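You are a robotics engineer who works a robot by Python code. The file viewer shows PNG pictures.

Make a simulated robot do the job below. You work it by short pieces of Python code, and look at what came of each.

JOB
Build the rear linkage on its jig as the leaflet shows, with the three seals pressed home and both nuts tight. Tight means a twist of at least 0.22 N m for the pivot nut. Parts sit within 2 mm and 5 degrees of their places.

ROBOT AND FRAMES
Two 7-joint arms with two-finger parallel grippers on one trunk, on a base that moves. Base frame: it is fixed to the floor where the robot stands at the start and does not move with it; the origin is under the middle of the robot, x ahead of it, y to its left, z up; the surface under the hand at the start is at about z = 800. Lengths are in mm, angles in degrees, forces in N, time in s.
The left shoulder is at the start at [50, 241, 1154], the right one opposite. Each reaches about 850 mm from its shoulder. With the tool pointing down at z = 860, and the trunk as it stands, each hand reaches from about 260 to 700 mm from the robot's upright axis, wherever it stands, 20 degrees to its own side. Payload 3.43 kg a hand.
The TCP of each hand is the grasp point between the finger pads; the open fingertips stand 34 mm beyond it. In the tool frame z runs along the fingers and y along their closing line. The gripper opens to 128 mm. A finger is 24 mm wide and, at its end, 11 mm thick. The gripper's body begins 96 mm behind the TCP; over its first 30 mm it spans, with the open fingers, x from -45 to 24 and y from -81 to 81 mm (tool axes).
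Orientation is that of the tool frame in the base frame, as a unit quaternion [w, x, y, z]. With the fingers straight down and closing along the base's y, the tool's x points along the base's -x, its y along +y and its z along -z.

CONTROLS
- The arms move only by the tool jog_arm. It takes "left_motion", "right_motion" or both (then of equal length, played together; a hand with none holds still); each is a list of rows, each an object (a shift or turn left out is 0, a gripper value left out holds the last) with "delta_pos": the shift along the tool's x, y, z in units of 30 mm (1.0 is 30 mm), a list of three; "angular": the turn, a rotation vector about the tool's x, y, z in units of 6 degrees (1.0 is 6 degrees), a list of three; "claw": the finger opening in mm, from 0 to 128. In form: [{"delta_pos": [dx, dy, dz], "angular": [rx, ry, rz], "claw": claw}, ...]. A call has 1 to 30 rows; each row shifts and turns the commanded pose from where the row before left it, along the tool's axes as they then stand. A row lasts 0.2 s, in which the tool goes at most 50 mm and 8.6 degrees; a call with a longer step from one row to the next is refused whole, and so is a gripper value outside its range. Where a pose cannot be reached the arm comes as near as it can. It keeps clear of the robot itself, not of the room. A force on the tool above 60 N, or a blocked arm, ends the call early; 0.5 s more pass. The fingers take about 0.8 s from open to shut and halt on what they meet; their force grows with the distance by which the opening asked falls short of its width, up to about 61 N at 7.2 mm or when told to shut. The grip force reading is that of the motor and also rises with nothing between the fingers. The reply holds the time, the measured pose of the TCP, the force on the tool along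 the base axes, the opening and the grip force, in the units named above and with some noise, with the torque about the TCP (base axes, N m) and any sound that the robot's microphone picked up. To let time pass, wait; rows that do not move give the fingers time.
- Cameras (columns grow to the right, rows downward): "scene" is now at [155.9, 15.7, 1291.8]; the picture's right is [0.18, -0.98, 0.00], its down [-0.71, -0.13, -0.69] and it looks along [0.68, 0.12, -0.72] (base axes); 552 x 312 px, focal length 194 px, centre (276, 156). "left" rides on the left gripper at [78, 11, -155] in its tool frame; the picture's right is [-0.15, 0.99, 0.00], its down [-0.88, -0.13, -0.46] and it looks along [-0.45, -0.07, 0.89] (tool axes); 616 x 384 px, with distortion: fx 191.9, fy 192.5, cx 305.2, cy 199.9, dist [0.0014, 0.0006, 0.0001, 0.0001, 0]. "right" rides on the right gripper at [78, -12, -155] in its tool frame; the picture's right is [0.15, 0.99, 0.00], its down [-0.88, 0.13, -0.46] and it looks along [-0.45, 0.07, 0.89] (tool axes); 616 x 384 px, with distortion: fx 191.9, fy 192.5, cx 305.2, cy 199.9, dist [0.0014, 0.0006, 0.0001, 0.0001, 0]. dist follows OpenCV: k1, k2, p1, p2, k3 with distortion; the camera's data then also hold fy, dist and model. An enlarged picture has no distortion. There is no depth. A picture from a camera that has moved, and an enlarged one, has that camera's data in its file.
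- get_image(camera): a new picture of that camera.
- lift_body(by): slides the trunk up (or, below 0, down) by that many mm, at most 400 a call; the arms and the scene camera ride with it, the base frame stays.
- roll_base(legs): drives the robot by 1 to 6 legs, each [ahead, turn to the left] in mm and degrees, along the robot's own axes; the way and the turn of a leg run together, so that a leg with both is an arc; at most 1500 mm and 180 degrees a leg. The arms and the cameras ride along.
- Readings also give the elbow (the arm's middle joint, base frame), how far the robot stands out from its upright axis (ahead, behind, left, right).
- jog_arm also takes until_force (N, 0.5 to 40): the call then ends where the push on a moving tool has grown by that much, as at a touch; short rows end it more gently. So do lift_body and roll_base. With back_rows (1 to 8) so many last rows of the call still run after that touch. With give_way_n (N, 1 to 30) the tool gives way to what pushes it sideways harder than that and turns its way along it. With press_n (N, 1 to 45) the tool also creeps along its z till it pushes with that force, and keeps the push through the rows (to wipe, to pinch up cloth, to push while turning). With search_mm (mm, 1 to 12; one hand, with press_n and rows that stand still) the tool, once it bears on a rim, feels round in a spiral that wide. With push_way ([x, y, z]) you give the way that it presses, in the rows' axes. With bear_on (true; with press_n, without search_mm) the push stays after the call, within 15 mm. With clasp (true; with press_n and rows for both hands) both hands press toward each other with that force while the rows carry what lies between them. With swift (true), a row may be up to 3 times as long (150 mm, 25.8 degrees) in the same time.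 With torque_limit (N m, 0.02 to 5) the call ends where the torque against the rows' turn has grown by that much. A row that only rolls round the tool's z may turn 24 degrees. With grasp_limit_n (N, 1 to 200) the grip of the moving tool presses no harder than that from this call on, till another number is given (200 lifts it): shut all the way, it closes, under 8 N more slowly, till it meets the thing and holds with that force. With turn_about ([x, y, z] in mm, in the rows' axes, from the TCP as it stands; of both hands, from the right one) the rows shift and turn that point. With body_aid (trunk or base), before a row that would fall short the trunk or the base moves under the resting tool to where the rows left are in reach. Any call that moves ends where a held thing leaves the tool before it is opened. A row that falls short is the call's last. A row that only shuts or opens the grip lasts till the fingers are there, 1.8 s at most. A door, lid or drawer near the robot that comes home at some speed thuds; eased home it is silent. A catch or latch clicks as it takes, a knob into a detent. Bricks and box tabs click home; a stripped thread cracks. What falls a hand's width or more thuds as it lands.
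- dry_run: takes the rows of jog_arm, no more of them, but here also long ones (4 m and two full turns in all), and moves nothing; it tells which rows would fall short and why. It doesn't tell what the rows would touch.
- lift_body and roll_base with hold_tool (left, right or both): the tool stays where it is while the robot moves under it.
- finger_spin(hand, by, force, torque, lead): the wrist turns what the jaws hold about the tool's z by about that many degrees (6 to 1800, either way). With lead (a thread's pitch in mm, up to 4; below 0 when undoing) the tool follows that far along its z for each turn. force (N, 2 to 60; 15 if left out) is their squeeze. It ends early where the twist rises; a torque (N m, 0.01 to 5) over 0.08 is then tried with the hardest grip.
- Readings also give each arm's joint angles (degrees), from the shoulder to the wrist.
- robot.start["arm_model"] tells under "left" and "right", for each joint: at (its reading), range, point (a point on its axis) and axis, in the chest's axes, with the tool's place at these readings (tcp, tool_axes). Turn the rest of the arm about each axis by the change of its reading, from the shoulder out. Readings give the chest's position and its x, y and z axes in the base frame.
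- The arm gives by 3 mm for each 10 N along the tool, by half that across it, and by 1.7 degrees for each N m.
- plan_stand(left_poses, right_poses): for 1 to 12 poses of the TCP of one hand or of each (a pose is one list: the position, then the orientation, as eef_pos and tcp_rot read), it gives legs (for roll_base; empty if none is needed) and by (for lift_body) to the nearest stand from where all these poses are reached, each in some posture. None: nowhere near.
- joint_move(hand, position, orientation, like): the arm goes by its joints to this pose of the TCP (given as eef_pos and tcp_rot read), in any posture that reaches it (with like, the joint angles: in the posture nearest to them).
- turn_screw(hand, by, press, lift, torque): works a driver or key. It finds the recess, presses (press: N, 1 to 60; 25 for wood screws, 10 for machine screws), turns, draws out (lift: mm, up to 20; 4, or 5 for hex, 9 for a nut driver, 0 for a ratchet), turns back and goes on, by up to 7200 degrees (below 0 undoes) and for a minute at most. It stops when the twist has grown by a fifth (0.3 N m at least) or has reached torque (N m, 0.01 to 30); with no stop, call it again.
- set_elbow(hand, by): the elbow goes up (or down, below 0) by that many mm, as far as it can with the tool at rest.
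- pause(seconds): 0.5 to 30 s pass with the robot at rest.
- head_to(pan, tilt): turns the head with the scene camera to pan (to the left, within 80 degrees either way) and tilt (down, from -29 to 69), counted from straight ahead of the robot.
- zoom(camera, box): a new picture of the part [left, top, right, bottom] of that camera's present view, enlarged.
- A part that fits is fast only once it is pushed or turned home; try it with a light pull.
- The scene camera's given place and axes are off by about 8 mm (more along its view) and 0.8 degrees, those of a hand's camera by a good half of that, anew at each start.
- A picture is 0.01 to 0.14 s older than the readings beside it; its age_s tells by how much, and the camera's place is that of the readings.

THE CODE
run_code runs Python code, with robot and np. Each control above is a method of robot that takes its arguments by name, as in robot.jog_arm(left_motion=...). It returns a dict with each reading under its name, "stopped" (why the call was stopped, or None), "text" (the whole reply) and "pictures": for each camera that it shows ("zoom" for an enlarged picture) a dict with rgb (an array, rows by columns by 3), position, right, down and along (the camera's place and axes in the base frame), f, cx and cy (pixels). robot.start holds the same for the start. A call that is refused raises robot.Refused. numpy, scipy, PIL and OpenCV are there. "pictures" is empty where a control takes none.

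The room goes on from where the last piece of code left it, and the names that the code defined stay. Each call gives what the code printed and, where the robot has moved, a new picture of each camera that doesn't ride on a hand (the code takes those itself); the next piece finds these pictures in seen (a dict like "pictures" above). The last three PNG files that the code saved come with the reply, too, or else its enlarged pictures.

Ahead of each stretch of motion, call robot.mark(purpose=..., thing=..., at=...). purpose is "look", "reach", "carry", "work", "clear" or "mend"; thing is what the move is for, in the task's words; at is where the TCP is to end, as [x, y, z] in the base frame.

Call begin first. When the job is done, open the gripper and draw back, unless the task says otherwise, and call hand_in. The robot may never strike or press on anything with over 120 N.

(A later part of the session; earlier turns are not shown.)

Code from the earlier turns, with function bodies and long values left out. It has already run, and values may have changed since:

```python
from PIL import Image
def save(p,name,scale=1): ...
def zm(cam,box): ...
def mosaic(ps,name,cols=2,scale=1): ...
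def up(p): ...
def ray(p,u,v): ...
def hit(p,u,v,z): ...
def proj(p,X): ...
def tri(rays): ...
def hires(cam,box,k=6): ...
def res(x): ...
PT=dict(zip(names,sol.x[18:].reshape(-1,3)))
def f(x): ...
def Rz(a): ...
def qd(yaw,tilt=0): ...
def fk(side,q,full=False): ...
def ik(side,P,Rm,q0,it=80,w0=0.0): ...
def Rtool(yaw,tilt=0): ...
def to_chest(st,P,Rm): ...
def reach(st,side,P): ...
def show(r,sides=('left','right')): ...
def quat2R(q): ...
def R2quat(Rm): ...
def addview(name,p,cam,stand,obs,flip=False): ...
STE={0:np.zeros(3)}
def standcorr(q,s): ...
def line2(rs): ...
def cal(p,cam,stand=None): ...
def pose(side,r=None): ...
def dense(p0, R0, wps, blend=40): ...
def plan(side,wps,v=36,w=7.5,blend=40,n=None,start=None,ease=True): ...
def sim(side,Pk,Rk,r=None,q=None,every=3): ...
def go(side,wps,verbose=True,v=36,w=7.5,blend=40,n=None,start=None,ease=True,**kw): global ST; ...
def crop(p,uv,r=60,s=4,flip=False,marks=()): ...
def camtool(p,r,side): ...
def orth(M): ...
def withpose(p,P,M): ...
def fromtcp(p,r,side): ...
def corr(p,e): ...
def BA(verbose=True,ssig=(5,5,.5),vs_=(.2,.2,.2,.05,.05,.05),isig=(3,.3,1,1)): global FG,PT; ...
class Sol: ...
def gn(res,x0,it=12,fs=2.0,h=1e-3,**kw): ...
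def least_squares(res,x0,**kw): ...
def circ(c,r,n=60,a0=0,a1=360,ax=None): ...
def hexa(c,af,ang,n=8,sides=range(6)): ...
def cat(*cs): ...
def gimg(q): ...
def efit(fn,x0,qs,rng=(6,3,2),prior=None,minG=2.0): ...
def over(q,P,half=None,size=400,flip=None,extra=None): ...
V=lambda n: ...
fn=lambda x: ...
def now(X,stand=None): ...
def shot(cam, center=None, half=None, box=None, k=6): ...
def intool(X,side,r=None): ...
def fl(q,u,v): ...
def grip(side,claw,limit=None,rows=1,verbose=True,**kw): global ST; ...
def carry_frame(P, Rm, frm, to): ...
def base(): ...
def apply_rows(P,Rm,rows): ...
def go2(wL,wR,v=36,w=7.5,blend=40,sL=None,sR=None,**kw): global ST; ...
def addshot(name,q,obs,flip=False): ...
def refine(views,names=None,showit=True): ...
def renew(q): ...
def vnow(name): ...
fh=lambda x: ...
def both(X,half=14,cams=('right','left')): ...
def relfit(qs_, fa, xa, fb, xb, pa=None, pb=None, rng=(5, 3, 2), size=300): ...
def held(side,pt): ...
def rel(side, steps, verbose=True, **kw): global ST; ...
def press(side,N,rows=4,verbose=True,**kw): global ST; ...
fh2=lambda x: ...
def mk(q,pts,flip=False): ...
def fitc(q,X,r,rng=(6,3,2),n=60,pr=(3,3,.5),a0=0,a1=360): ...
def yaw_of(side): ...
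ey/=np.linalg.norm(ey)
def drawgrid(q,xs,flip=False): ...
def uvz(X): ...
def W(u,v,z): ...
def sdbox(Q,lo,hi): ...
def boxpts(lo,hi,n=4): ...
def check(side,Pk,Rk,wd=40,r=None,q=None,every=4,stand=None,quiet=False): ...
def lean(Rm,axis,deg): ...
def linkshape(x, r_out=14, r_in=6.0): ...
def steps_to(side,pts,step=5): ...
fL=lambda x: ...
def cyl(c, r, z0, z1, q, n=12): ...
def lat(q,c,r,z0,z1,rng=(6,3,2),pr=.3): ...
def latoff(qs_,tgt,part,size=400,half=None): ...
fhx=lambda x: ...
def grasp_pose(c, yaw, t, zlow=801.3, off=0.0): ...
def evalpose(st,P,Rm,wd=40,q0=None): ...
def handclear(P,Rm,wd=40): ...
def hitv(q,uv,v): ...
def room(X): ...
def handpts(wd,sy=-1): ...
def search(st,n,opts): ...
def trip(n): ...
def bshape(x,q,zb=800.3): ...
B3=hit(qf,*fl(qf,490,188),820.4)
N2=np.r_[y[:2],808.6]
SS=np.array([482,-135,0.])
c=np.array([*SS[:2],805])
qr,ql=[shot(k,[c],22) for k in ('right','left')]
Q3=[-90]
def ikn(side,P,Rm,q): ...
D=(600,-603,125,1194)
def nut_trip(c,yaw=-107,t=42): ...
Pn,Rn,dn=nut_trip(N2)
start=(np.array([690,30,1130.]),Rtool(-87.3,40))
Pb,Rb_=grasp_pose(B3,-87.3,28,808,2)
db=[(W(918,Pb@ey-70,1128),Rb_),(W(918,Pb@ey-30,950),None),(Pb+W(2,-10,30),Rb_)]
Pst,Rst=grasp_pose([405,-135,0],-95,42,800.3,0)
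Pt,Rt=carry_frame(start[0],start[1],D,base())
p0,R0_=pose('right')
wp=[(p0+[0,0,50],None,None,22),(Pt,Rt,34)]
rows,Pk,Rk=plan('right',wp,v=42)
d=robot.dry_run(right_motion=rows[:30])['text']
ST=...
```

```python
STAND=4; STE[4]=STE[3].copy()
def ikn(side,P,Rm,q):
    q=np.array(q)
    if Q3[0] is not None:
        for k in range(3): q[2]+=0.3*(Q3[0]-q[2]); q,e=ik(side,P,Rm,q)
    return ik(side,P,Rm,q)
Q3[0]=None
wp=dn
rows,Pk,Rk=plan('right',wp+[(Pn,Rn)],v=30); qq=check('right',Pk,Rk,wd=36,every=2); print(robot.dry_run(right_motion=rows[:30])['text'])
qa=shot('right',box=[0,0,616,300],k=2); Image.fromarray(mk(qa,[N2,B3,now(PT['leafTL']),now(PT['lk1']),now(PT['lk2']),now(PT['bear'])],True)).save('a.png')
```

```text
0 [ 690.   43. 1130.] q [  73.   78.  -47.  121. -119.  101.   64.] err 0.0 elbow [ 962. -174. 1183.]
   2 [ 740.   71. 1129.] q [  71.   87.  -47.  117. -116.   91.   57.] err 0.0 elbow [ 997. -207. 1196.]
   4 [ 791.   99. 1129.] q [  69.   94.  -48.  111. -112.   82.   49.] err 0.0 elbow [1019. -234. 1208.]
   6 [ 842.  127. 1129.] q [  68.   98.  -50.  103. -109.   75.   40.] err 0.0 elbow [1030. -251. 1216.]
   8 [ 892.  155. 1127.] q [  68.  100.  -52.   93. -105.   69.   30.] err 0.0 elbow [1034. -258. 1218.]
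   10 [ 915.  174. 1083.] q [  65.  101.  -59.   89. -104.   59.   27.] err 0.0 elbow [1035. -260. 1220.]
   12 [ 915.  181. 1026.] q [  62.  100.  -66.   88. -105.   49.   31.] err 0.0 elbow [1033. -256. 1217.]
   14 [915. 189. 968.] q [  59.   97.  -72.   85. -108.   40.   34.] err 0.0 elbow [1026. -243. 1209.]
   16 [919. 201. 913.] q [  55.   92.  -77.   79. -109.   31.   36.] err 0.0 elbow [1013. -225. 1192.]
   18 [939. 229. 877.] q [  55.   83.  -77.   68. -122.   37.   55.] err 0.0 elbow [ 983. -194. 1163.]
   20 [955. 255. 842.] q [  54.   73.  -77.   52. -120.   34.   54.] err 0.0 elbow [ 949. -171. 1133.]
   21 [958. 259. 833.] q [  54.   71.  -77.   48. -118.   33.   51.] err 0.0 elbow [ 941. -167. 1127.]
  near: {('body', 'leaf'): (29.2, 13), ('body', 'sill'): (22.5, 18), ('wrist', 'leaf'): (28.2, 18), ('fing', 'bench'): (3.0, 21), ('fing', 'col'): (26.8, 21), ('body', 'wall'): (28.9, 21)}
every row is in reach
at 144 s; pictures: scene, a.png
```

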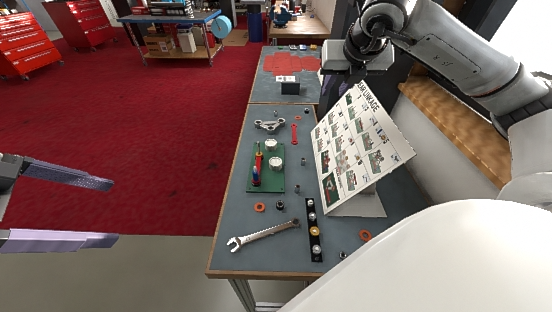

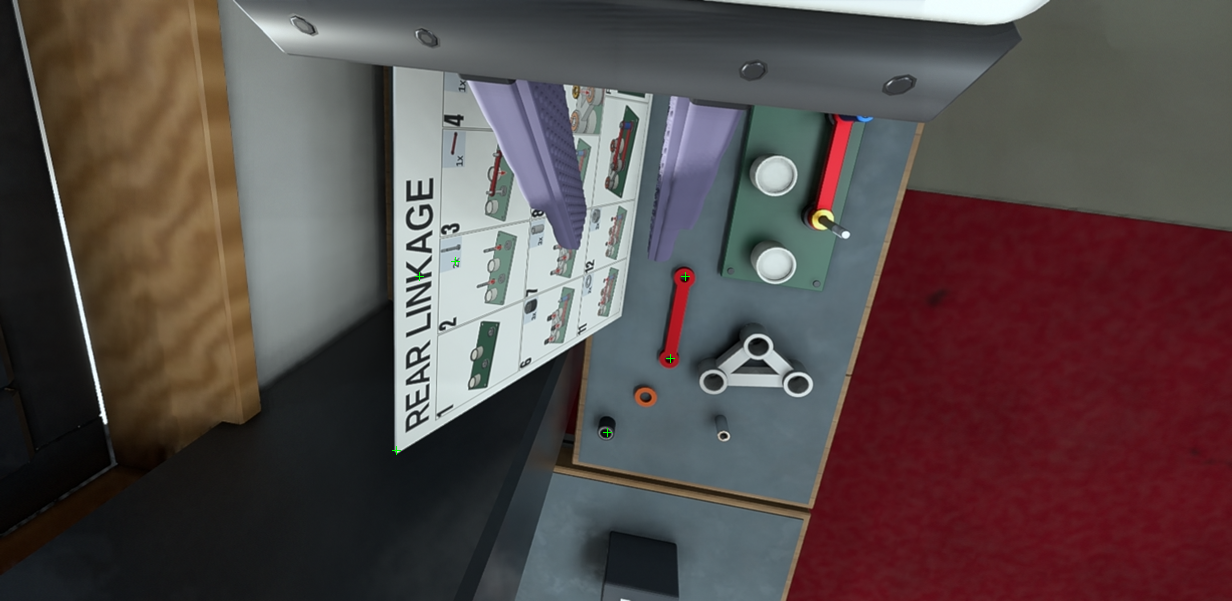

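```python
qR4=shot('right',[now(PT[n]) for n in ('rkA','rkB','rkC','sl1','bear','seal','lk1','lk2','nestL','nestR','hexL')],16); Image.fromarray(up(qR4)).save('a.png')
mid_=dn[0][0]*0.4+dn[1][0]*0.6
go('right',[dn[0],(mid_,None)],v=40)
el=np.array(ST['right_elbow']); print(uvz(el))
if el[2]>1150:
    go('right',dn[1:],v=30,blend=25)
    qr=shot('right',[N2],28); Image.fromarray(mk(qr,[N2],True)).save('b.png')
```

```text
t 146.4 stopped: None base [601.3, -600.0, 126.4] chest z 1192.4
  right [914.5 183.7 995.8] yaw -87.3 z-axis [-0.033, 0.667, -0.745] F [-0.2, -0.8, -0.5] T [0.01, -0.02, -0.01] w 34.2 g 0.0 elb [1028.5, -250.2, 1213.9] q [59.5, 98.8, -68.5, 86.9, -106.1, 43.9, 32.3]
  >> ["right joints allow a turn about the tool's z of: [140.0, -200.0]", 'stops so far: 1']
   err [-0.9  -1.66 -1.4 ] [-0.13  0.05  0.1 ]
[1015.39 -298.99 1213.9 ]
t 148.7 stopped: None base [601.3, -600.0, 126.4] chest z 1192.4
  right [948.4 243.2 865. ] yaw -107.1 z-axis [0.195, 0.641, -0.743] F [-0.2, -0.4, 0.1] T [0.0, 0.01, -0.03] w 34.2 g 0.0 elb [965.4, -181.7, 1147.0] q [53.1, 77.7, -73.8, 60.5, -123.9, 38.5, 57.8]
  >> ["right joints allow a turn about the tool's z of: [120.0, -230.0]", 'stops so far: 1']
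   err [ 1.27  2.26 -0.33] [ 0.06  0.09 -0.03]
at 149 s; pictures: scene, a.png, b.png
```

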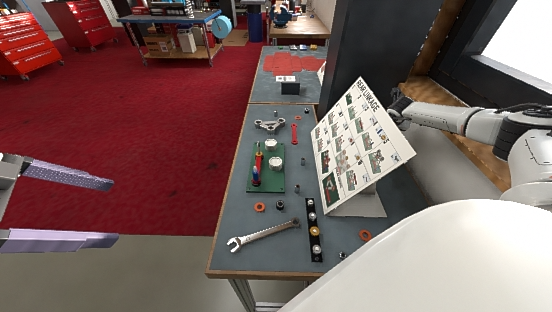

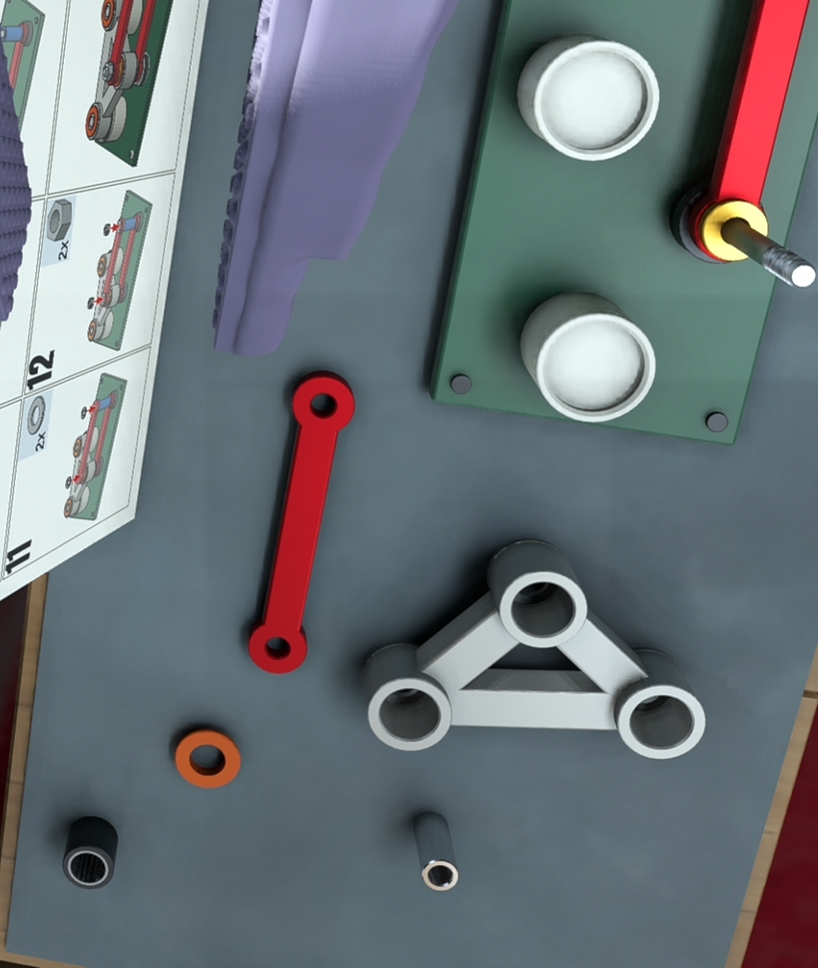

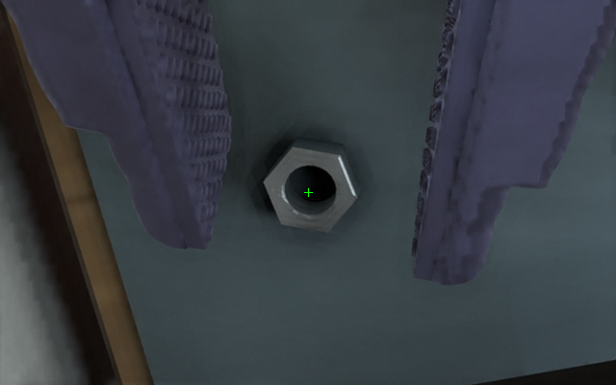

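```python
y=efit(fhx,[*N2[:2],17,40],[qr],rng=(6,3,2),prior=[3,3,.3,20]); print(y,efit.info)
Pn,Rn=grasp_pose(y[:2],-107,42,800.3,0); print(Pn)
st=steps_to('right',[Pn+[0,0,14],Pn-[0,0,7]],5)
rel('right',st+[(0,0,0.5)],until_force=3,back_rows=1)
qr=shot('right',[N2],28); y=efit(fhx,y,[qr],rng=(8,3,2),prior=[3,3,.3,20]); print(y,intool([y[0],y[1],805],'right'),held('right',[-11.6,0,34])); Image.fromarray(up(qr)).save('a.png')
```

```text
[961.88 272.61  16.94  40.37] n 47 med 0.02
[957.74 259.1  833.33]
t 151.6 stopped: stopped in row 12 (right hand): the force on the tool changed by as much as was asked; the commanded pose now lies on the row's line, as far along as the tool got base [601.3, -599.9, 126.4] chest z 1192.4
  right [957.1 256.7 832.4] yaw -107.0 z-axis [0.197, 0.641, -0.742] F [0.2, -0.6, 3.8] T [0.05, -0.08, -0.04] w 34.2 g 0.0 elb [946.2, -168.0, 1123.1] q [51.4, 71.2, -73.6, 48.5, -119.8, 33.1, 51.4]
  >> ["right joints allow a turn about the tool's z of: [130.0, -230.0]", 'stops so far: 1', "stopped in row 12 (right hand): the force on the tool changed by as much as was asked; the commanded pose now lies on the row's line, as far along as the tool got"]
   moved [  8.7  13.5 -32.6]
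[961.61 271.1   16.97  40.52] [-7.17  0.06 30.45] [961.29 270.25 799.39]
at 152 s; pictures: scene, a.png
```

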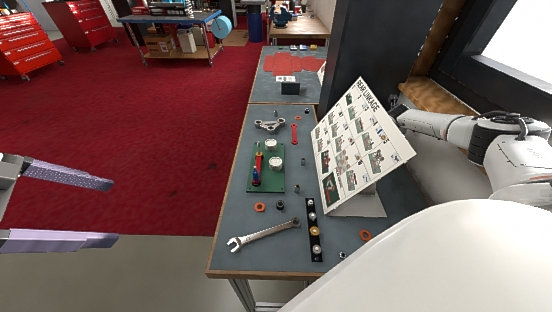

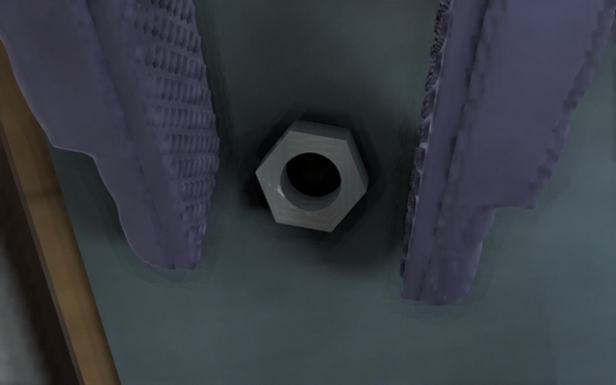

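```python
rel('right',[(0,0,1.8)],verbose=False)
grip('right',0,18,verbose=False); print(ST['right_width'],ST['right_grasp_force'],ST['right_wrist_force'],pose('right')[0])
p0=pose('right')[0]; Pst,Rst=grasp_pose([408,-138,0],-78,42,800.3,0); Pst[2]=p0[2]
robot.mark(purpose='carry',thing='corner nut',at=list(Pst))
go('right',[(p0+[0,0,10],None,None,10),(p0+W(-12,-18,34),None,None,20)],blend=8)
qr=shot('right',[held('right',[-7,0,30])],28); Image.fromarray(up(qr)).save('a.png')
wp=[dn[1],dn[0],([720,60,1128],None),([520,-50,1060],Rtool(-80,42)),(Pst+[0,0,60],Rst),(Pst+[0,0,9],None,None,20)]
rows,Pk,Rk=plan('right',wp,v=42); qq=check('right',Pk,Rk,wd=20,every=3); d=robot.dry_run(right_motion=rows[:30])['text']; print(len(rows),d)
```

```text
18.8 15.1 [1.0, 0.8, 0.0] [957.  257.2 833.7]
t 155.1 stopped: None base [601.3, -600.0, 126.4] chest z 1192.4
  right [946.3 238.  867.7] yaw -107.1 z-axis [0.196, 0.639, -0.743] F [0.6, 0.0, 0.8] T [-0.02, -0.01, -0.01] w 18.8 g 15.1 elb [969.4, -183.9, 1149.5] q [52.4, 78.5, -72.8, 62.5, -124.9, 39.3, 59.0]
  >> ["right joints allow a turn about the tool's z of: [110.0, -230.0]", 'stops so far: 1']
   err [ 0.43 -0.65  0.  ] [0. 0. 0.]
   0 [941. 230. 876.] q [  52.   82.  -73.   67. -124.   38.   57.] err 0.0 elbow [ 982. -193. 1158.]
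   3 [916. 192. 946.] q [  54.   96.  -71.   84. -109.   36.   36.] err 0.0 elbow [1022. -237. 1205.]
   6 [ 915.  175. 1069.] q [  61.  101.  -58.   89. -103.   56.   28.] err 0.0 elbow [1035. -260. 1222.]
   9 [ 846.  129. 1128.] q [  64.   99.  -48.  103. -108.   73.   40.] err 0.0 elbow [1033. -255. 1220.]
   12 [ 737.   70. 1127.] q [  65.   87.  -43.  119. -117.   90.   59.] err 0.0 elbow [ 999. -207. 1194.]
   15 [ 632.   11. 1098.] q [  67.   69.  -46.  127. -127.  105.   73.] err 0.0 elbow [ 925. -150. 1156.]
   18 [ 529.  -46. 1059.] q [  68.   48.  -56.  128. -137.  114.   83.] err 0.0 elbow [ 821. -118. 1121.]
   21 [ 462. -104.  972.] q [  62.   34.  -70.  124. -151.  114.   93.] err 0.0 elbow [ 753. -129. 1073.]
   24 [ 412. -151.  883.] q [  55.   23.  -81.  114. -163.  109.  100.] err 0.0 elbow [ 706. -159. 1028.]
   27 [ 411. -152.  843.] q [  55.   23.  -87.  110. -164.  104.  105.] err 0.0 elbow [ 707. -161. 1026.]
  near: {('body', 'sill'): (23.3, 0), ('wrist', 'leaf'): (27.1, 0), ('fore', 'leaf'): (7.3, 18), ('body', 'leaf'): (29.2, 4), ('upper', 'leaf'): (-10.7, 18), ('upper', 'rib'): (-2.7, 20), ('fore', 'rib'): (15.3, 20), ('fing', 'bench'): (12.4, 27)}
28 every row is in reach
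at 155 s; pictures: scene, a.png
```

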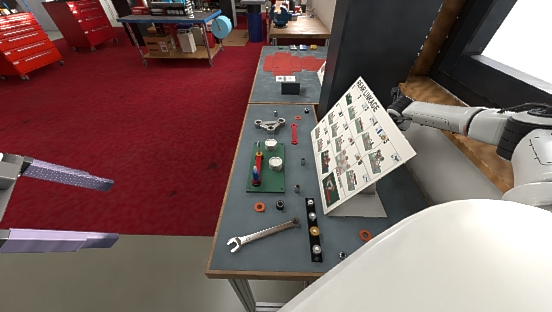

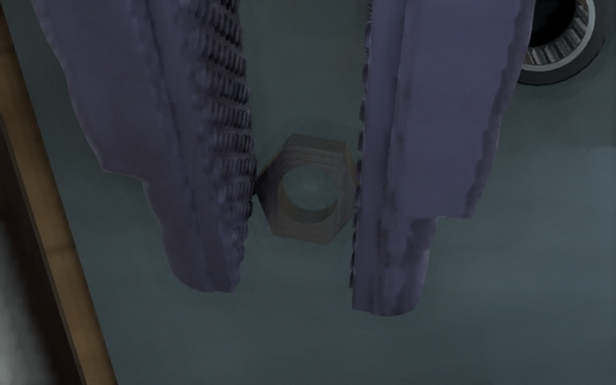

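```python
def sim_elbow(side,q,by):
    P,Rm=fk(side,q); z0=fk(side,q,True)[2][3][2]; q=np.array(q,float)
    for k in range(200):
        p,Rr,pts,axs=fk(side,q,True); J=np.vstack([np.cross(axs,p-pts).T,200*axs.T]); n=np.linalg.svd(J)[2][-1]
        dz=fk(side,q+0.1*n,True)[2][3][2]-pts[3][2]
        if (pts[3][2]-z0)*np.sign(by)>=abs(by): break
        q=ik(side,P,Rm,q+n*np.sign(dz*by))[0]
    return q
wpA=[dn[1],dn[0],([700,55,1128],None)]
rows,Pk,Rk=plan('right',wpA,v=42); qA=check('right',Pk,Rk,wd=20,quiet=True); print(np.round(qA))
wpB=[([500,-40,1085],Rtool(-82,42)),(Pst+[0,0,70],Rst),(Pst+[0,0,9],None,None,20)]
for by in (70,110):
    qB=sim_elbow('right',qA,by); print('by',by,np.round(qB))
    rows,Pk2,Rk2=plan('right',wpB,start=(Pk[-1],Rk[-1]),v=42); qC=check('right',Pk2,Rk2,wd=20,q=qB,every=3)
    wpC=[(Pst+[0,0,70],None),([500,-40,1085],None),([720,60,1130],Rb_)]+db+[(Pb,Rb_)]
    rows,Pk2,Rk2=plan('right',wpC,start=(Pst,Rst),v=42); check('right',Pk2,Rk2,wd=40,q=qC,every=5)
```

```text
near: {('body', 'sill'): (23.3, 0), ('wrist', 'leaf'): (27.1, 0), ('fore', 'leaf'): (29.8, 0), ('body', 'leaf'): (29.3, 4)}
[  67.   79.  -42.  121. -121.   98.   63.]
by 70 [ 154.   79. -137.  121. -113.   85.   70.]
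   0 [ 682.   47. 1124.] q [ 153.   76. -137.  122. -112.   84.   74.] err 0.0 elbow [ 977. -197. 1263.]
   3 [ 577.   -3. 1102.] q [ 142.   54. -133.  124. -109.   78.   96.] err 0.0 elbow [ 888. -167. 1336.]
   6 [ 486.  -58. 1056.] q [ 131.   34. -128.  122. -109.   76.  114.] err 0.0 elbow [ 776. -151. 1356.]
   9 [ 440. -115.  963.] q [ 117.   19. -129.  121. -118.   77.  132.] err 0.0 elbow [ 677. -145. 1316.]
   12 [ 411. -152.  881.] q [ 104.    8. -131.  113. -126.   78.  141.] err 0.0 elbow [ 611. -155. 1256.]
   15 [ 411. -152.  843.] q [  99.    6. -134.  110. -130.   77.  144.] err 0.0 elbow [ 600. -157. 1227.]
  near: {('fing', 'bench'): (12.4, 15)}
   0 [ 411. -152.  854.] q [ 101.    6. -134.  111. -128.   77.  143.] err 0.0 elbow [ 603. -156. 1236.]
   5 [ 471.  -77. 1025.] q [ 128.   30. -130.  124. -114.   74.  119.] err 0.0 elbow [ 751. -148. 1350.]
   10 [ 617.   13. 1109.] q [ 148.   62. -137.  119. -100.   77.   80.] err 0.0 elbow [ 928. -181. 1318.]
   15 [ 798.   99. 1129.] q [ 162.   84. -140.   98. -101.   90.   42.] err 0.0 elbow [1000. -211. 1229.]
   20 [ 911.  176. 1041.] q [ 157.   90. -146.   76. -102.   74.   19.] err 0.0 elbow [1007. -216. 1197.]
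   25 [906. 222. 857.] q [ 104.   71. -144.   55.  -65.   33.   10.] err 0.0 elbow [ 937. -155. 1203.]
   26 [905. 226. 843.] q [  99.   69. -142.   51.  -60.   32.    7.] err 0.0 elbow [ 927. -148. 1195.]
  near: {('fing', 'bench'): (11.3, 26), ('body', 'leaf'): (23.6, 23), ('fing', 'rib'): (29.3, 25), ('body', 'rib'): (25.7, 26)}
by 110 [ 163.   77. -147.  121. -111.   82.   71.]
   0 [ 682.   47. 1124.] q [ 160.   74. -147.  122. -110.   80.   75.] err 0.0 elbow [ 977. -202. 1279.]
   3 [ 577.   -3. 1102.] q [ 147.   51. -140.  124. -107.   74.   97.] err 0.0 elbow [ 883. -177. 1355.]
   6 [ 486.  -58. 1056.] q [ 135.   32. -133.  122. -107.   72.  115.] err 0.0 elbow [ 770. -163. 1373.]
   9 [ 440. -115.  963.] q [ 120.   16. -132.  121. -117.   74.  134.] err 0.0 elbow [ 669. -156. 1332.]
   12 [ 411. -152.  881.] q [ 107.    5. -134.  113. -124.   75.  144.] err 0.0 elbow [ 601. -165. 1271.]
   15 [ 411. -152.  843.] q [ 102.    3. -137.  110. -128.   74.  146.] err 0.0 elbow [ 589. -166. 1241.]
  near: {('fing', 'bench'): (12.4, 15)}
   0 [ 411. -152.  854.] q [ 103.    4. -136.  111. -127.   74.  146.] err 0.0 elbow [ 593. -166. 1250.]
   5 [ 471.  -77. 1025.] q [ 131.   28. -134.  124. -112.   70.  121.] err 0.0 elbow [ 743. -160. 1367.]
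   10 [ 617.   13. 1109.] q [ 154.   59. -144.  119.  -97.   73.   81.] err 0.0 elbow [ 925. -189. 1337.]
   15 [ 798.   99. 1129.] q [ 168.   84. -147.   98. -100.   89.   42.] err 0.0 elbow [1000. -213. 1234.]
   20 [ 911.  176. 1041.] q [ 158.   90. -147.   76. -102.   74.   19.] err 0.0 elbow [1007. -216. 1197.]
   25 [906. 222. 857.] q [ 104.   71. -144.   55.  -65.   33.   10.] err 0.0 elbow [ 937. -155. 1203.]
   26 [905. 226. 843.] q [  99.   69. -142.   51.  -60.   32.    7.] err 0.0 elbow [ 927. -148. 1195.]
  near: {('fing', 'bench'): (11.3, 26), ('body', 'leaf'): (23.6, 23), ('fing', 'rib'): (29.3, 25), ('body', 'rib'): (25.7, 26)}
at 155 s; pictures: none, as the robot has not moved
```

```python
for P_ in ([610,5,1130],[560,-10,1130]):
    wpA=[dn[1],dn[0],([760,80,1130],None),(P_,None)]
    rows,Pk,Rk=plan('right',wpA,v=42); qA=check('right',Pk,Rk,wd=20,every=30); 
    wpB=[([470,-70,1060],Rtool(-82,42)),(Pst+[0,0,70],Rst),(Pst+[0,0,9],None,None,20)]
    for by in (0,70):
        qB=sim_elbow('right',qA,by) if by else qA; print('by',by,np.round(qB))
        rows,Pk2,Rk2=plan('right',wpB,start=(Pk[-1],Rk[-1]),v=42); qC=check('right',Pk2,Rk2,wd=20,q=qB,every=3)
```

```text
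0 [941. 231. 875.] q [  52.   82.  -73.   67. -124.   38.   57.] err 0.0 elbow [ 982. -193. 1158.]
   17 [ 610.    5. 1130.] q [  75.   60.  -48.  124. -127.  115.   75.] err 0.0 elbow [ 880. -127. 1161.]
  near: {('body', 'sill'): (23.4, 1), ('wrist', 'leaf'): (27.2, 0), ('fore', 'leaf'): (29.7, 0), ('body', 'leaf'): (29.3, 4)}
by 0 [  75.   60.  -48.  124. -127.  115.   75.]
   0 [ 594.   -3. 1122.] q [  76.   58.  -51.  124. -127.  115.   78.] err 0.0 elbow [ 869. -123. 1162.]
   3 [ 501.  -53. 1076.] q [  80.   43.  -67.  123. -132.  115.   91.] err 0.0 elbow [ 788. -107. 1160.]
   6 [ 445. -105.  993.] q [  74.   32.  -77.  121. -142.  113.  101.] err 0.0 elbow [ 730. -116. 1119.]
   9 [ 412. -150.  898.] q [  65.   24.  -88.  115. -154.  108.  107.] err 0.0 elbow [ 696. -139. 1070.]
   12 [ 411. -152.  849.] q [  61.   23.  -92.  110. -159.  103.  110.] err 0.0 elbow [ 698. -148. 1050.]
   13 [ 411. -152.  843.] q [  61.   23.  -93.  110. -159.  102.  110.] err 0.0 elbow [ 699. -149. 1048.]
  near: {('fing', 'bench'): (12.4, 13)}
by 70 [ 105.   66.  -84.  124. -116.  102.   84.]
   0 [ 594.   -3. 1122.] q [ 104.   64.  -84.  124. -117.  102.   86.] err 0.0 elbow [ 896. -135. 1233.]
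   3 [ 501.  -53. 1076.] q [  99.   46.  -88.  123. -121.  104.  100.] err 0.0 elbow [ 803. -109. 1229.]
   6 [ 445. -105.  993.] q [  90.   33.  -95.  121. -131.  103.  112.] err 0.0 elbow [ 729. -107. 1193.]
   9 [ 412. -150.  898.] q [  81.   22. -104.  115. -142.  100.  120.] err 0.0 elbow [ 676. -123. 1139.]
   12 [ 411. -152.  849.] q [  76.   20. -108.  110. -147.   96.  122.] err 0.0 elbow [ 671. -131. 1113.]
   13 [ 411. -152.  843.] q [  75.   20. -108.  110. -148.   96.  123.] err 0.0 elbow [ 671. -132. 1110.]
  near: {('fing', 'bench'): (12.4, 13)}
   0 [941. 231. 875.] q [  52.   82.  -73.   67. -124.   38.   57.] err 0.0 elbow [ 982. -193. 1158.]
   18 [ 560.  -10. 1130.] q [  86.   52.  -62.  120. -125.  115.   83.] err 0.0 elbow [ 838. -113. 1187.]
  near: {('body', 'sill'): (23.3, 0), ('wrist', 'leaf'): (27.2, 0), ('fore', 'leaf'): (29.8, 0), ('body', 'leaf'): (29.3, 4)}
by 0 [  86.   52.  -62.  120. -125.  115.   83.]
   0 [ 547.  -19. 1120.] q [  85.   51.  -63.  121. -126.  115.   85.] err 0.0 elbow [ 828. -111. 1183.]
   3 [ 471.  -72. 1053.] q [  80.   38.  -72.  121. -134.  114.   95.] err 0.0 elbow [ 758. -107. 1154.]
   6 [ 432. -123.  959.] q [  71.   29.  -82.  120. -146.  111.  104.] err 0.0 elbow [ 716. -122. 1104.]
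   9 [ 411. -152.  880.] q [  64.   23.  -90.  113. -155.  106.  109.] err 0.0 elbow [ 695. -142. 1065.]
   12 [ 411. -152.  843.] q [  61.   23.  -94.  110. -159.  102.  110.] err 0.0 elbow [ 697. -148. 1051.]
  near: {('fing', 'bench'): (12.4, 12)}
by 70 [ 110.   56.  -90.  120. -115.  102.   91.]
   0 [ 547.  -19. 1120.] q [ 109.   54.  -91.  121. -115.  102.   94.] err 0.0 elbow [ 849. -122. 1256.]
   3 [ 471.  -72. 1053.] q [ 101.   40.  -95.  121. -121.  101.  106.] err 0.0 elbow [ 769. -108. 1241.]
   6 [ 432. -123.  959.] q [  91.   28. -103.  120. -132.   99.  118.] err 0.0 elbow [ 704. -111. 1194.]
   9 [ 411. -152.  880.] q [  83.   20. -109.  113. -141.   97.  124.] err 0.0 elbow [ 666. -126. 1147.]
   12 [ 411. -152.  843.] q [  79.   19. -112.  110. -145.   94.  126.] err 0.0 elbow [ 662. -131. 1127.]
  near: {('fing', 'bench'): (12.4, 12)}
at 155 s; pictures: none, as the robot has not moved
```

```python
wpA=[dn[1],dn[0],([760,80,1130],None),([630,15,1130],None)]
go('right',wpA,v=42)
by=1235-ST['right_elbow'][2]
if by>25: ST=robot.set_elbow(hand='right',by=float(by)); show(ST,('right',))
rows,Pk2,Rk2=plan('right',wpB,v=42); qC=check('right',Pk2,Rk2,wd=20,every=3); print(robot.dry_run(right_motion=rows)['text'])
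```

```text
t 159.0 stopped: None base [601.3, -600.0, 126.4] chest z 1192.9
  right [ 629.5   16.1 1131.7] yaw -87.2 z-axis [-0.032, 0.668, -0.744] F [-0.3, 0.8, -0.6] T [0.0, -0.01, 0.01] w 18.8 g 14.6 elb [905.3, -137.9, 1171.6] q [76.2, 65.1, -49.9, 123.5, -124.7, 110.6, 73.4]
  >> ["right joints allow a turn about the tool's z of: [100.0, -250.0]", 'stops so far: 1']
   err [-0.5  1.1  1.7] [-0.05 -0.02  0.07]
t 160.3 stopped: None base [601.3, -600.0, 126.4] chest z 1195.8
  right [ 629.6   16.3 1131.2] yaw -87.3 z-axis [-0.033, 0.669, -0.743] F [0.7, -0.5, 1.0] T [-0.01, -0.03, 0.0] w 18.8 g 15.0 elb [927.1, -154.1, 1228.6] q [105.4, 70.3, -84.4, 123.7, -116.9, 99.4, 80.1]
  >> ['stops so far: 1']
   0 [ 613.    7. 1124.] q [ 105.   68.  -85.  124. -118.  100.   83.] err 0.0 elbow [ 915. -146. 1232.]
   3 [ 515.  -46. 1080.] q [ 100.   49.  -89.  124. -121.  103.   99.] err 0.0 elbow [ 819. -113. 1233.]
   6 [ 448. -100. 1002.] q [  91.   34.  -95.  121. -130.  102.  111.] err 0.0 elbow [ 735. -108. 1200.]
   9 [ 413. -149.  901.] q [  81.   22. -104.  115. -142.  100.  120.] err 0.0 elbow [ 677. -124. 1143.]
   12 [ 411. -152.  849.] q [  76.   20. -108.  110. -147.   96.  123.] err 0.0 elbow [ 671. -132. 1116.]
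   13 [ 411. -152.  843.] q [  75.   20. -109.  109. -148.   95.  123.] err 0.0 elbow [ 671. -133. 1113.]
  near: {('fing', 'bench'): (12.4, 13)}
every row is in reach
at 160 s; pictures: scene
```

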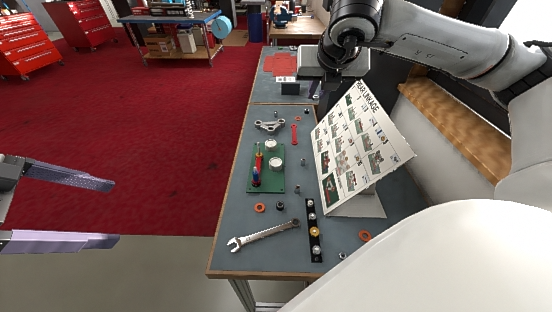

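```python
go('right',wpB,v=42)
rel('right',[(0,0,-3)]*8,until_force=3)
c=np.array([408,-138,805]); qr,ql=[shot(k,[c],22) for k in ('right','left')]; mosaic([up(qr),up(ql)],'a.png')
p0=pose('right')[0]
wpC=[(p0+[0,0,70],None,40,25),([470,-70,1060],None),([630,15,1132],Rtool(-87.3,36)),([780,90,1135],Rb_)]+db
rows,Pk2,Rk2=plan('right',wpC+[(Pb,Rb_)],v=42); check('right',Pk2,Rk2,wd=40,every=3); print(len(rows),robot.dry_run(right_motion=rows[:30])['text'])
```

```text
t 163.6 stopped: None base [601.3, -600.0, 126.4] chest z 1192.1
  right [ 409.1 -153.4  840.8] yaw -78.0 z-axis [-0.136, 0.654, -0.744] F [1.3, 0.3, -0.2] T [0.02, 0.01, 0.03] w 18.8 g 15.2 elb [667.2, -135.0, 1116.9] q [76.3, 19.4, -109.8, 109.1, -146.7, 95.0, 123.9]
  >> ["right joints allow a turn about the tool's z of: [60.0, -320.0]", 'stops so far: 1']
   err [-1.84 -1.58 -1.9 ] [-0.06 -0.13 -0.13]
t 164.9 stopped: stopped in row 4 (right hand): the force on the tool changed by as much as was asked; the commanded pose now lies on the row's line, as far along as the tool got base [601.3, -600.0, 126.4] chest z 1192.1
  right [ 409.3 -152.   833.5] yaw -78.0 z-axis [-0.136, 0.654, -0.744] F [0.0, 0.6, 0.8] T [0.0, -0.01, 0.0] w 18.8 g 15.2 elb [664.9, -134.2, 1112.9] q [75.6, 19.4, -110.3, 108.4, -147.6, 94.4, 124.0]
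  >> ["right joints allow a turn about the tool's z of: [60.0, -320.0]", 'stops so far: 1', "stopped in row 4 (right hand): the force on the tool changed by as much as was asked; the commanded pose now lies on the row's line, as far along as the tool got"]
   moved [ 0.2  1.4 -7.3]
   0 [ 409. -152.  846.] q [  77.   19. -109.  109. -146.   95.  123.] err 0.0 elbow [ 667. -132. 1117.]
   3 [ 419. -140.  927.] q [  85.   24. -102.  117. -137.  100.  119.] err 0.0 elbow [ 687. -118. 1162.]
   6 [ 459.  -86. 1030.] q [  97.   38.  -94.  122. -126.  100.  106.] err 0.0 elbow [ 760. -106. 1220.]
   9 [ 544.  -30. 1093.] q [ 104.   56.  -89.  123. -116.   99.   91.] err 0.0 elbow [ 857. -122. 1239.]
   12 [ 648.   24. 1131.] q [ 109.   72.  -85.  117. -109.   99.   74.] err 0.0 elbow [ 936. -157. 1231.]
   15 [ 758.   79. 1134.] q [ 110.   83.  -84.  104. -105.   97.   49.] err 0.0 elbow [ 985. -194. 1213.]
   18 [ 867.  134. 1130.] q [ 111.   88.  -84.   86. -105.   92.   27.] err 0.0 elbow [1003. -212. 1204.]
   21 [ 911.  175. 1044.] q [ 103.   90.  -91.   76. -102.   75.   19.] err 0.0 elbow [1007. -216. 1196.]
   24 [909. 203. 924.] q [  91.   84. -103.   67.  -94.   52.   19.] err 0.0 elbow [ 986. -194. 1188.]
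   27 [905. 226. 843.] q [  79.   74. -107.   51.  -80.   39.   12.] err 0.0 elbow [ 944. -161. 1166.]
  near: {('fing', 'bench'): (11.3, 27), ('body', 'leaf'): (23.7, 24), ('fing', 'rib'): (29.3, 26), ('body', 'rib'): (25.7, 27)}
28 every row is in reach
at 165 s; pictures: scene, a.png
```

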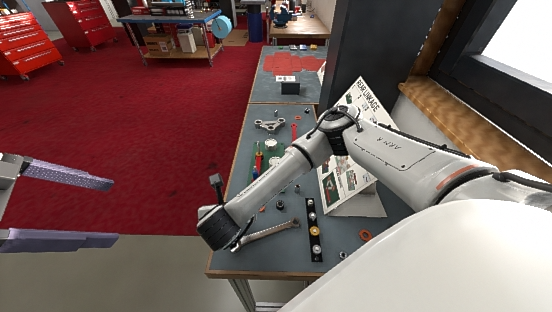

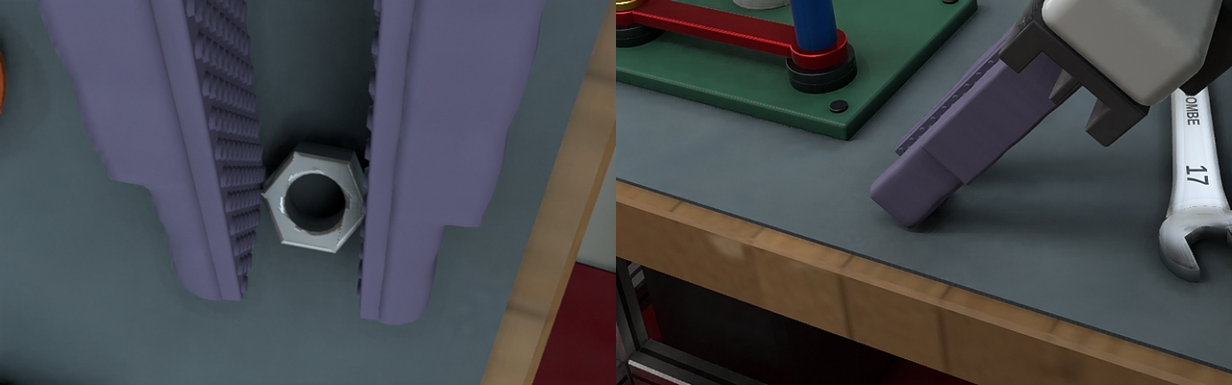

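```python
Pb,Rb_=grasp_pose(B3,-87.3,22,810,3); db=[(W(920,Pb@ey-60,1130),Rtool(-87.3,26)),(W(920,Pb@ey-30,950),None),(Pb+W(3,-8,30),Rb_)]
wpC=[(p0+[0,0,70],None,None,25),([470,-70,1060],None,42),([630,15,1132],Rtool(-87.3,36)),([780,90,1135],Rtool(-87.3,28))]+db
rows,Pk2,Rk2=plan('right',wpC+[(Pb,Rb_)],v=42); qq=check('right',Pk2,Rk2,wd=42,quiet=True); print(np.round(qq)); d=robot.dry_run(right_motion=rows[:30])['text']; print(len(rows),d)
robot.mark(purpose='clear',thing='corner nut',at=list(p0+[0,0,70]))
grip('right',34,verbose=False)
if d=='every row is in reach':
    robot.mark(purpose='reach',thing='third bearing',at=list(Pb))
    go('right',wpC,v=42)
    qr=shot('right',[B3],28); Image.fromarray(mk(qr,[B3],True)).save('a.png')
```

```text
near: {('fing', 'bench'): (13.6, 27), ('body', 'leaf'): (25.3, 24), ('fing', 'rib'): (29.5, 26), ('body', 'rib'): (26.7, 27)}
[  77.   68. -102.   39.  -75.   49.    3.]
28 every row is in reach
t 171.6 stopped: None base [601.3, -600.0, 126.4] chest z 1193.7
  right [910.3 221.  878.5] yaw -87.2 z-axis [-0.02, 0.374, -0.927] F [-0.2, 0.4, -0.2] T [0.0, -0.01, -0.02] w 41.9 g 0.1 elb [938.0, -157.9, 1170.2] q [80.0, 72.7, -99.0, 46.2, -81.7, 52.7, 6.8]
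  >> ["right joints allow a turn about the tool's z of: [160.0, -180.0]", 'stops so far: 1']
   err [ 1.74 -0.24  2.63] [0.01 0.11 0.13]
at 172 s; pictures: scene, a.png
```

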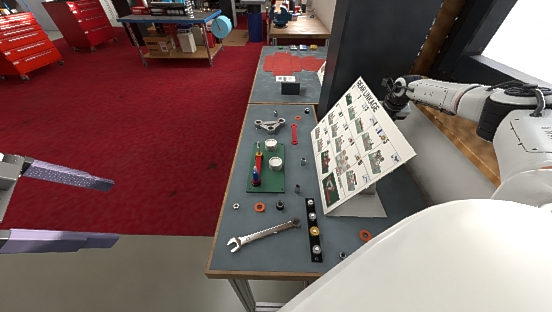

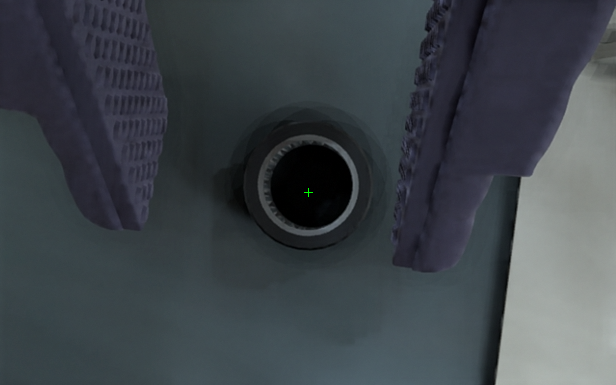

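```python
c,r=fitc(qr,B3,9.9,rng=(10,3,2),pr=(3,3,.5)); print(c,r,efit.info)
Pb,Rb_=grasp_pose(c,-87.3,22,810.5,3)
go('right',[(Pb+[0,0,16],Rb_,None,14),(Pb,None,None,8)],blend=5)
qr=shot('right',[B3],28); c,r=fitc(qr,c,9.9,rng=(10,3,2),pr=(3,3,.5)); print(c,r,intool(c,'right'),held('right',[-11.6,0,34]))
if abs(intool(c,'right')[1])<3:
    grip('right',0,25,verbose=False); print(ST['right_width'],ST['right_grasp_force'],ST['right_wrist_force'])
    qr=shot('right',[B3],28); c,r=fitc(qr,c,9.9,rng=(10,3,2),pr=(3,3,.5)); b3t=intool(c,'right'); b3ax=pose('right')[1].T@np.array([0,0,1.]); print(b3t,b3ax)
Image.fromarray(up(qr)).save('a.png')
```

```text
[905.22 233.6  820.4 ] 9.182624317481979 n 49 med 0.56
t 172.9 stopped: None base [601.3, -600.0, 126.4] chest z 1193.7
  right [903.8 228.6 845.5] yaw -87.2 z-axis [-0.02, 0.374, -0.927] F [-0.3, 0.3, 0.2] T [-0.01, 0.01, 0.0] w 41.9 g 0.1 elb [916.3, -146.1, 1155.6] q [74.3, 67.8, -97.9, 38.7, -76.9, 49.4, 3.0]
  >> ["right joints allow a turn about the tool's z of: [170.0, -170.0]", 'stops so far: 1']
   err [-1.66 -0.03 -0.87] [0.01 0.11 0.13]
[904.79 233.26 820.4 ] 10.31144337158779 [-5.14  1.27 24.99] [903.63 230.59 809.63]
24.5 23.2 [-0.7, 0.1, 0.2]
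[-5.56  0.57 24.72] [ 0.37 -0.   -0.93]
at 175 s; pictures: scene, a.png
```

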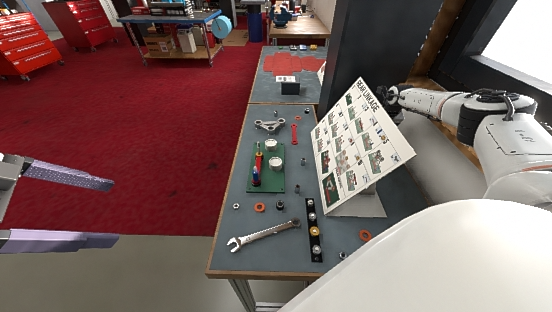

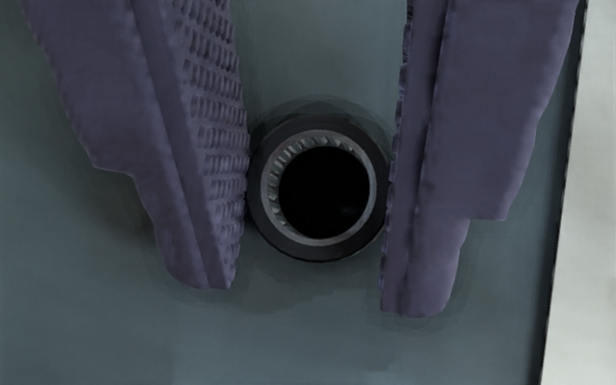

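```python
p0=pose('right')[0]
wp=[(p0+W(3,-6,35),None,None,15),db[1],(W(920,Pb@ey-60,1135),Rtool(-87.3,26)),([780,90,1142],Rtool(-80,26)),([640,0,1135],Rtool(-65,26))]
rows,Pk2,Rk2=plan('right',wp,v=42); qq=check('right',Pk2,Rk2,wd=25,every=30); d=robot.dry_run(right_motion=rows[:30])['text']; print(len(rows),d)
def drive_end(b,legs):
    x,y,h=b
    for L_,a in legs:
        n=50
        for k in range(n): hm=np.radians(h+a/n/2); x+=L_/n*np.cos(hm); y+=L_/n*np.sin(hm); h+=a/n
    return np.round([x,y,h],1)
legs=[[0,53.6],[335,0],[314,-90],[390,0],[62,-87]]; print(drive_end(base(),legs))
if d=='every row is in reach':
    robot.mark(purpose='carry',thing='third bearing',at=[600,-345,1135])
    go('right',wp,v=42)
    ST=robot.roll_base(legs=legs); show(ST)
```

```text
0 [904. 227. 852.] q [ 76.  69. -98.  41. -78.  50.   4.] err 0.0 elbow [ 921. -148. 1159.]
   17 [ 640.    0. 1135.] q [111.  75. -84. 114. -94.  95.  48.] err 0.0 elbow [ 951. -168. 1231.]
  near: {('fing', 'bench'): (20.1, 0), ('body', 'rib'): (28.0, 0), ('body', 'leaf'): (24.8, 3)}
18 every row is in reach
[105.1  30.7   3. ]
t 178.6 stopped: None base [601.3, -600.0, 126.4] chest z 1191.0
  right [ 639.     1.9 1132.2] yaw -65.0 z-axis [-0.182, 0.4, -0.898] F [-1.2, -0.9, -1.2] T [0.01, 0.0, 0.02] w 24.5 g 23.2 elb [949.7, -169.4, 1233.1] q [114.1, 74.9, -87.7, 113.5, -94.0, 94.2, 48.5]
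  >> ["right joints allow a turn about the tool's z of: [120.0, -220.0]", 'stops so far: 1']
   err [-1.   1.9 -2.8] [ 0.16 -0.17 -0.15]
t 186.9 stopped: stopped in leg 2: the robot was blocked (the scanner: something stands in the base's way); the commanded pose is now the measured one base [428.7, -600.1, 179.2] chest z 1191.1
  left [ -46.  -727.8 1037.9] yaw 91.2 z-axis [-0.014, 0.572, -0.82] F [0.0, -0.1, 0.0] T [0.02, -0.01, 0.01] w 128.0 g 0.1 elb [163.5, -1065.4, 1159.3] q [79.6, 51.8, -68.6, 101.0, 108.5, -77.1, -40.4]
  right [ -32.3 -206.6 1134.6] yaw -12.0 z-axis [-0.429, 0.092, -0.899] F [-0.6, -0.3, -0.4] T [-0.05, 0.0, 0.0] w 24.5 g 23.4 elb [292.5, -60.2, 1231.9] q [114.0, 75.0, -87.5, 113.3, -93.8, 94.2, 48.3]
  >> ['stops so far: 2', "stopped in leg 2: the robot was blocked (the scanner: something stands in the base's way); the commanded pose is now the measured one"]
at 187 s; pictures: scene
```

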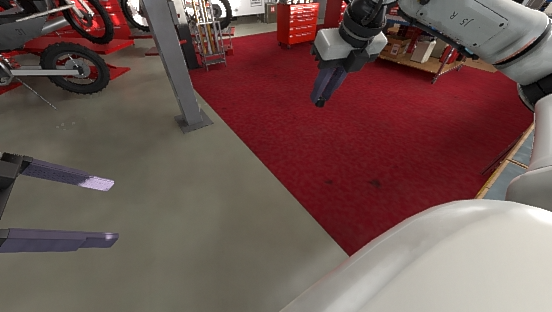

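```python
legs=[[0,14],[130,0],[396,-103.2],[370,0],[114,-87]]; print(drive_end(base(),legs))
ST=robot.roll_base(legs=legs); show(ST)
```

```text
[103.2  29.3   3. ]
t 199.0 stopped: None base [86.9, 25.3, 5.0] chest z 1191.3
  left [ 543.7  202.6 1038.9] yaw -83.3 z-axis [0.068, -0.569, -0.82] F [0.1, 0.0, -0.8] T [0.03, 0.0, 0.03] w 128.0 g 0.0 elb [301.6, 518.7, 1160.8] q [79.5, 51.7, -68.5, 100.9, 108.4, -77.2, -40.3]
  right [ 580.2 -317.6 1132.4] yaw 173.5 z-axis [0.436, -0.05, -0.898] F [0.3, -0.7, -1.5] T [0.02, 0.02, -0.01] w 24.5 g 22.5 elb [274.8, -493.0, 1233.2] q [113.7, 75.0, -87.2, 113.4, -93.9, 94.2, 48.3]
  >> ['stops so far: 2', 'cut short: leg 3']
at 199 s; pictures: scene
```

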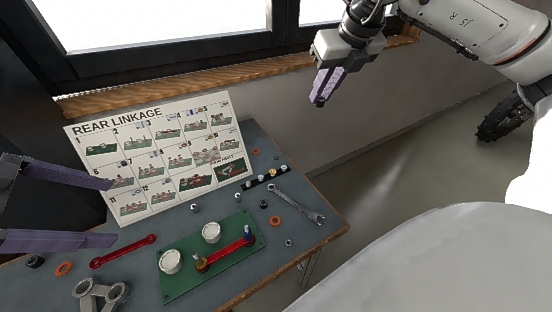

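```python
STAND=5; STE[5]=STE[4].copy()
robot.mark(purpose='look',thing='rocker',at=list(pose('left')[0]))
ST=robot.head_to(pan=3,tilt=55)
allp=[now(PT[n]) for n in ('rkA','rkB','rkC','sl1','bear','seal','lk1','lk2','nestL','nestR','hexL','hexR','scFR','scFL','scRR','scRL','seal2','nut1','gold2','wash1','wash2','sl2','sl3')]
qs=shot('scene',allp,12); Image.fromarray(mk(qs,allp)).save('a.png')
ql=shot('left',box=[0,0,616,290],k=2.5); Image.fromarray(mk(ql,allp,True)).save('b.png')
qr=shot('right',box=[0,0,616,290],k=2.5); Image.fromarray(mk(qr,allp,True)).save('c.png')
```

```text
at 200 s; pictures: scene, a.png, b.png, c.png
```

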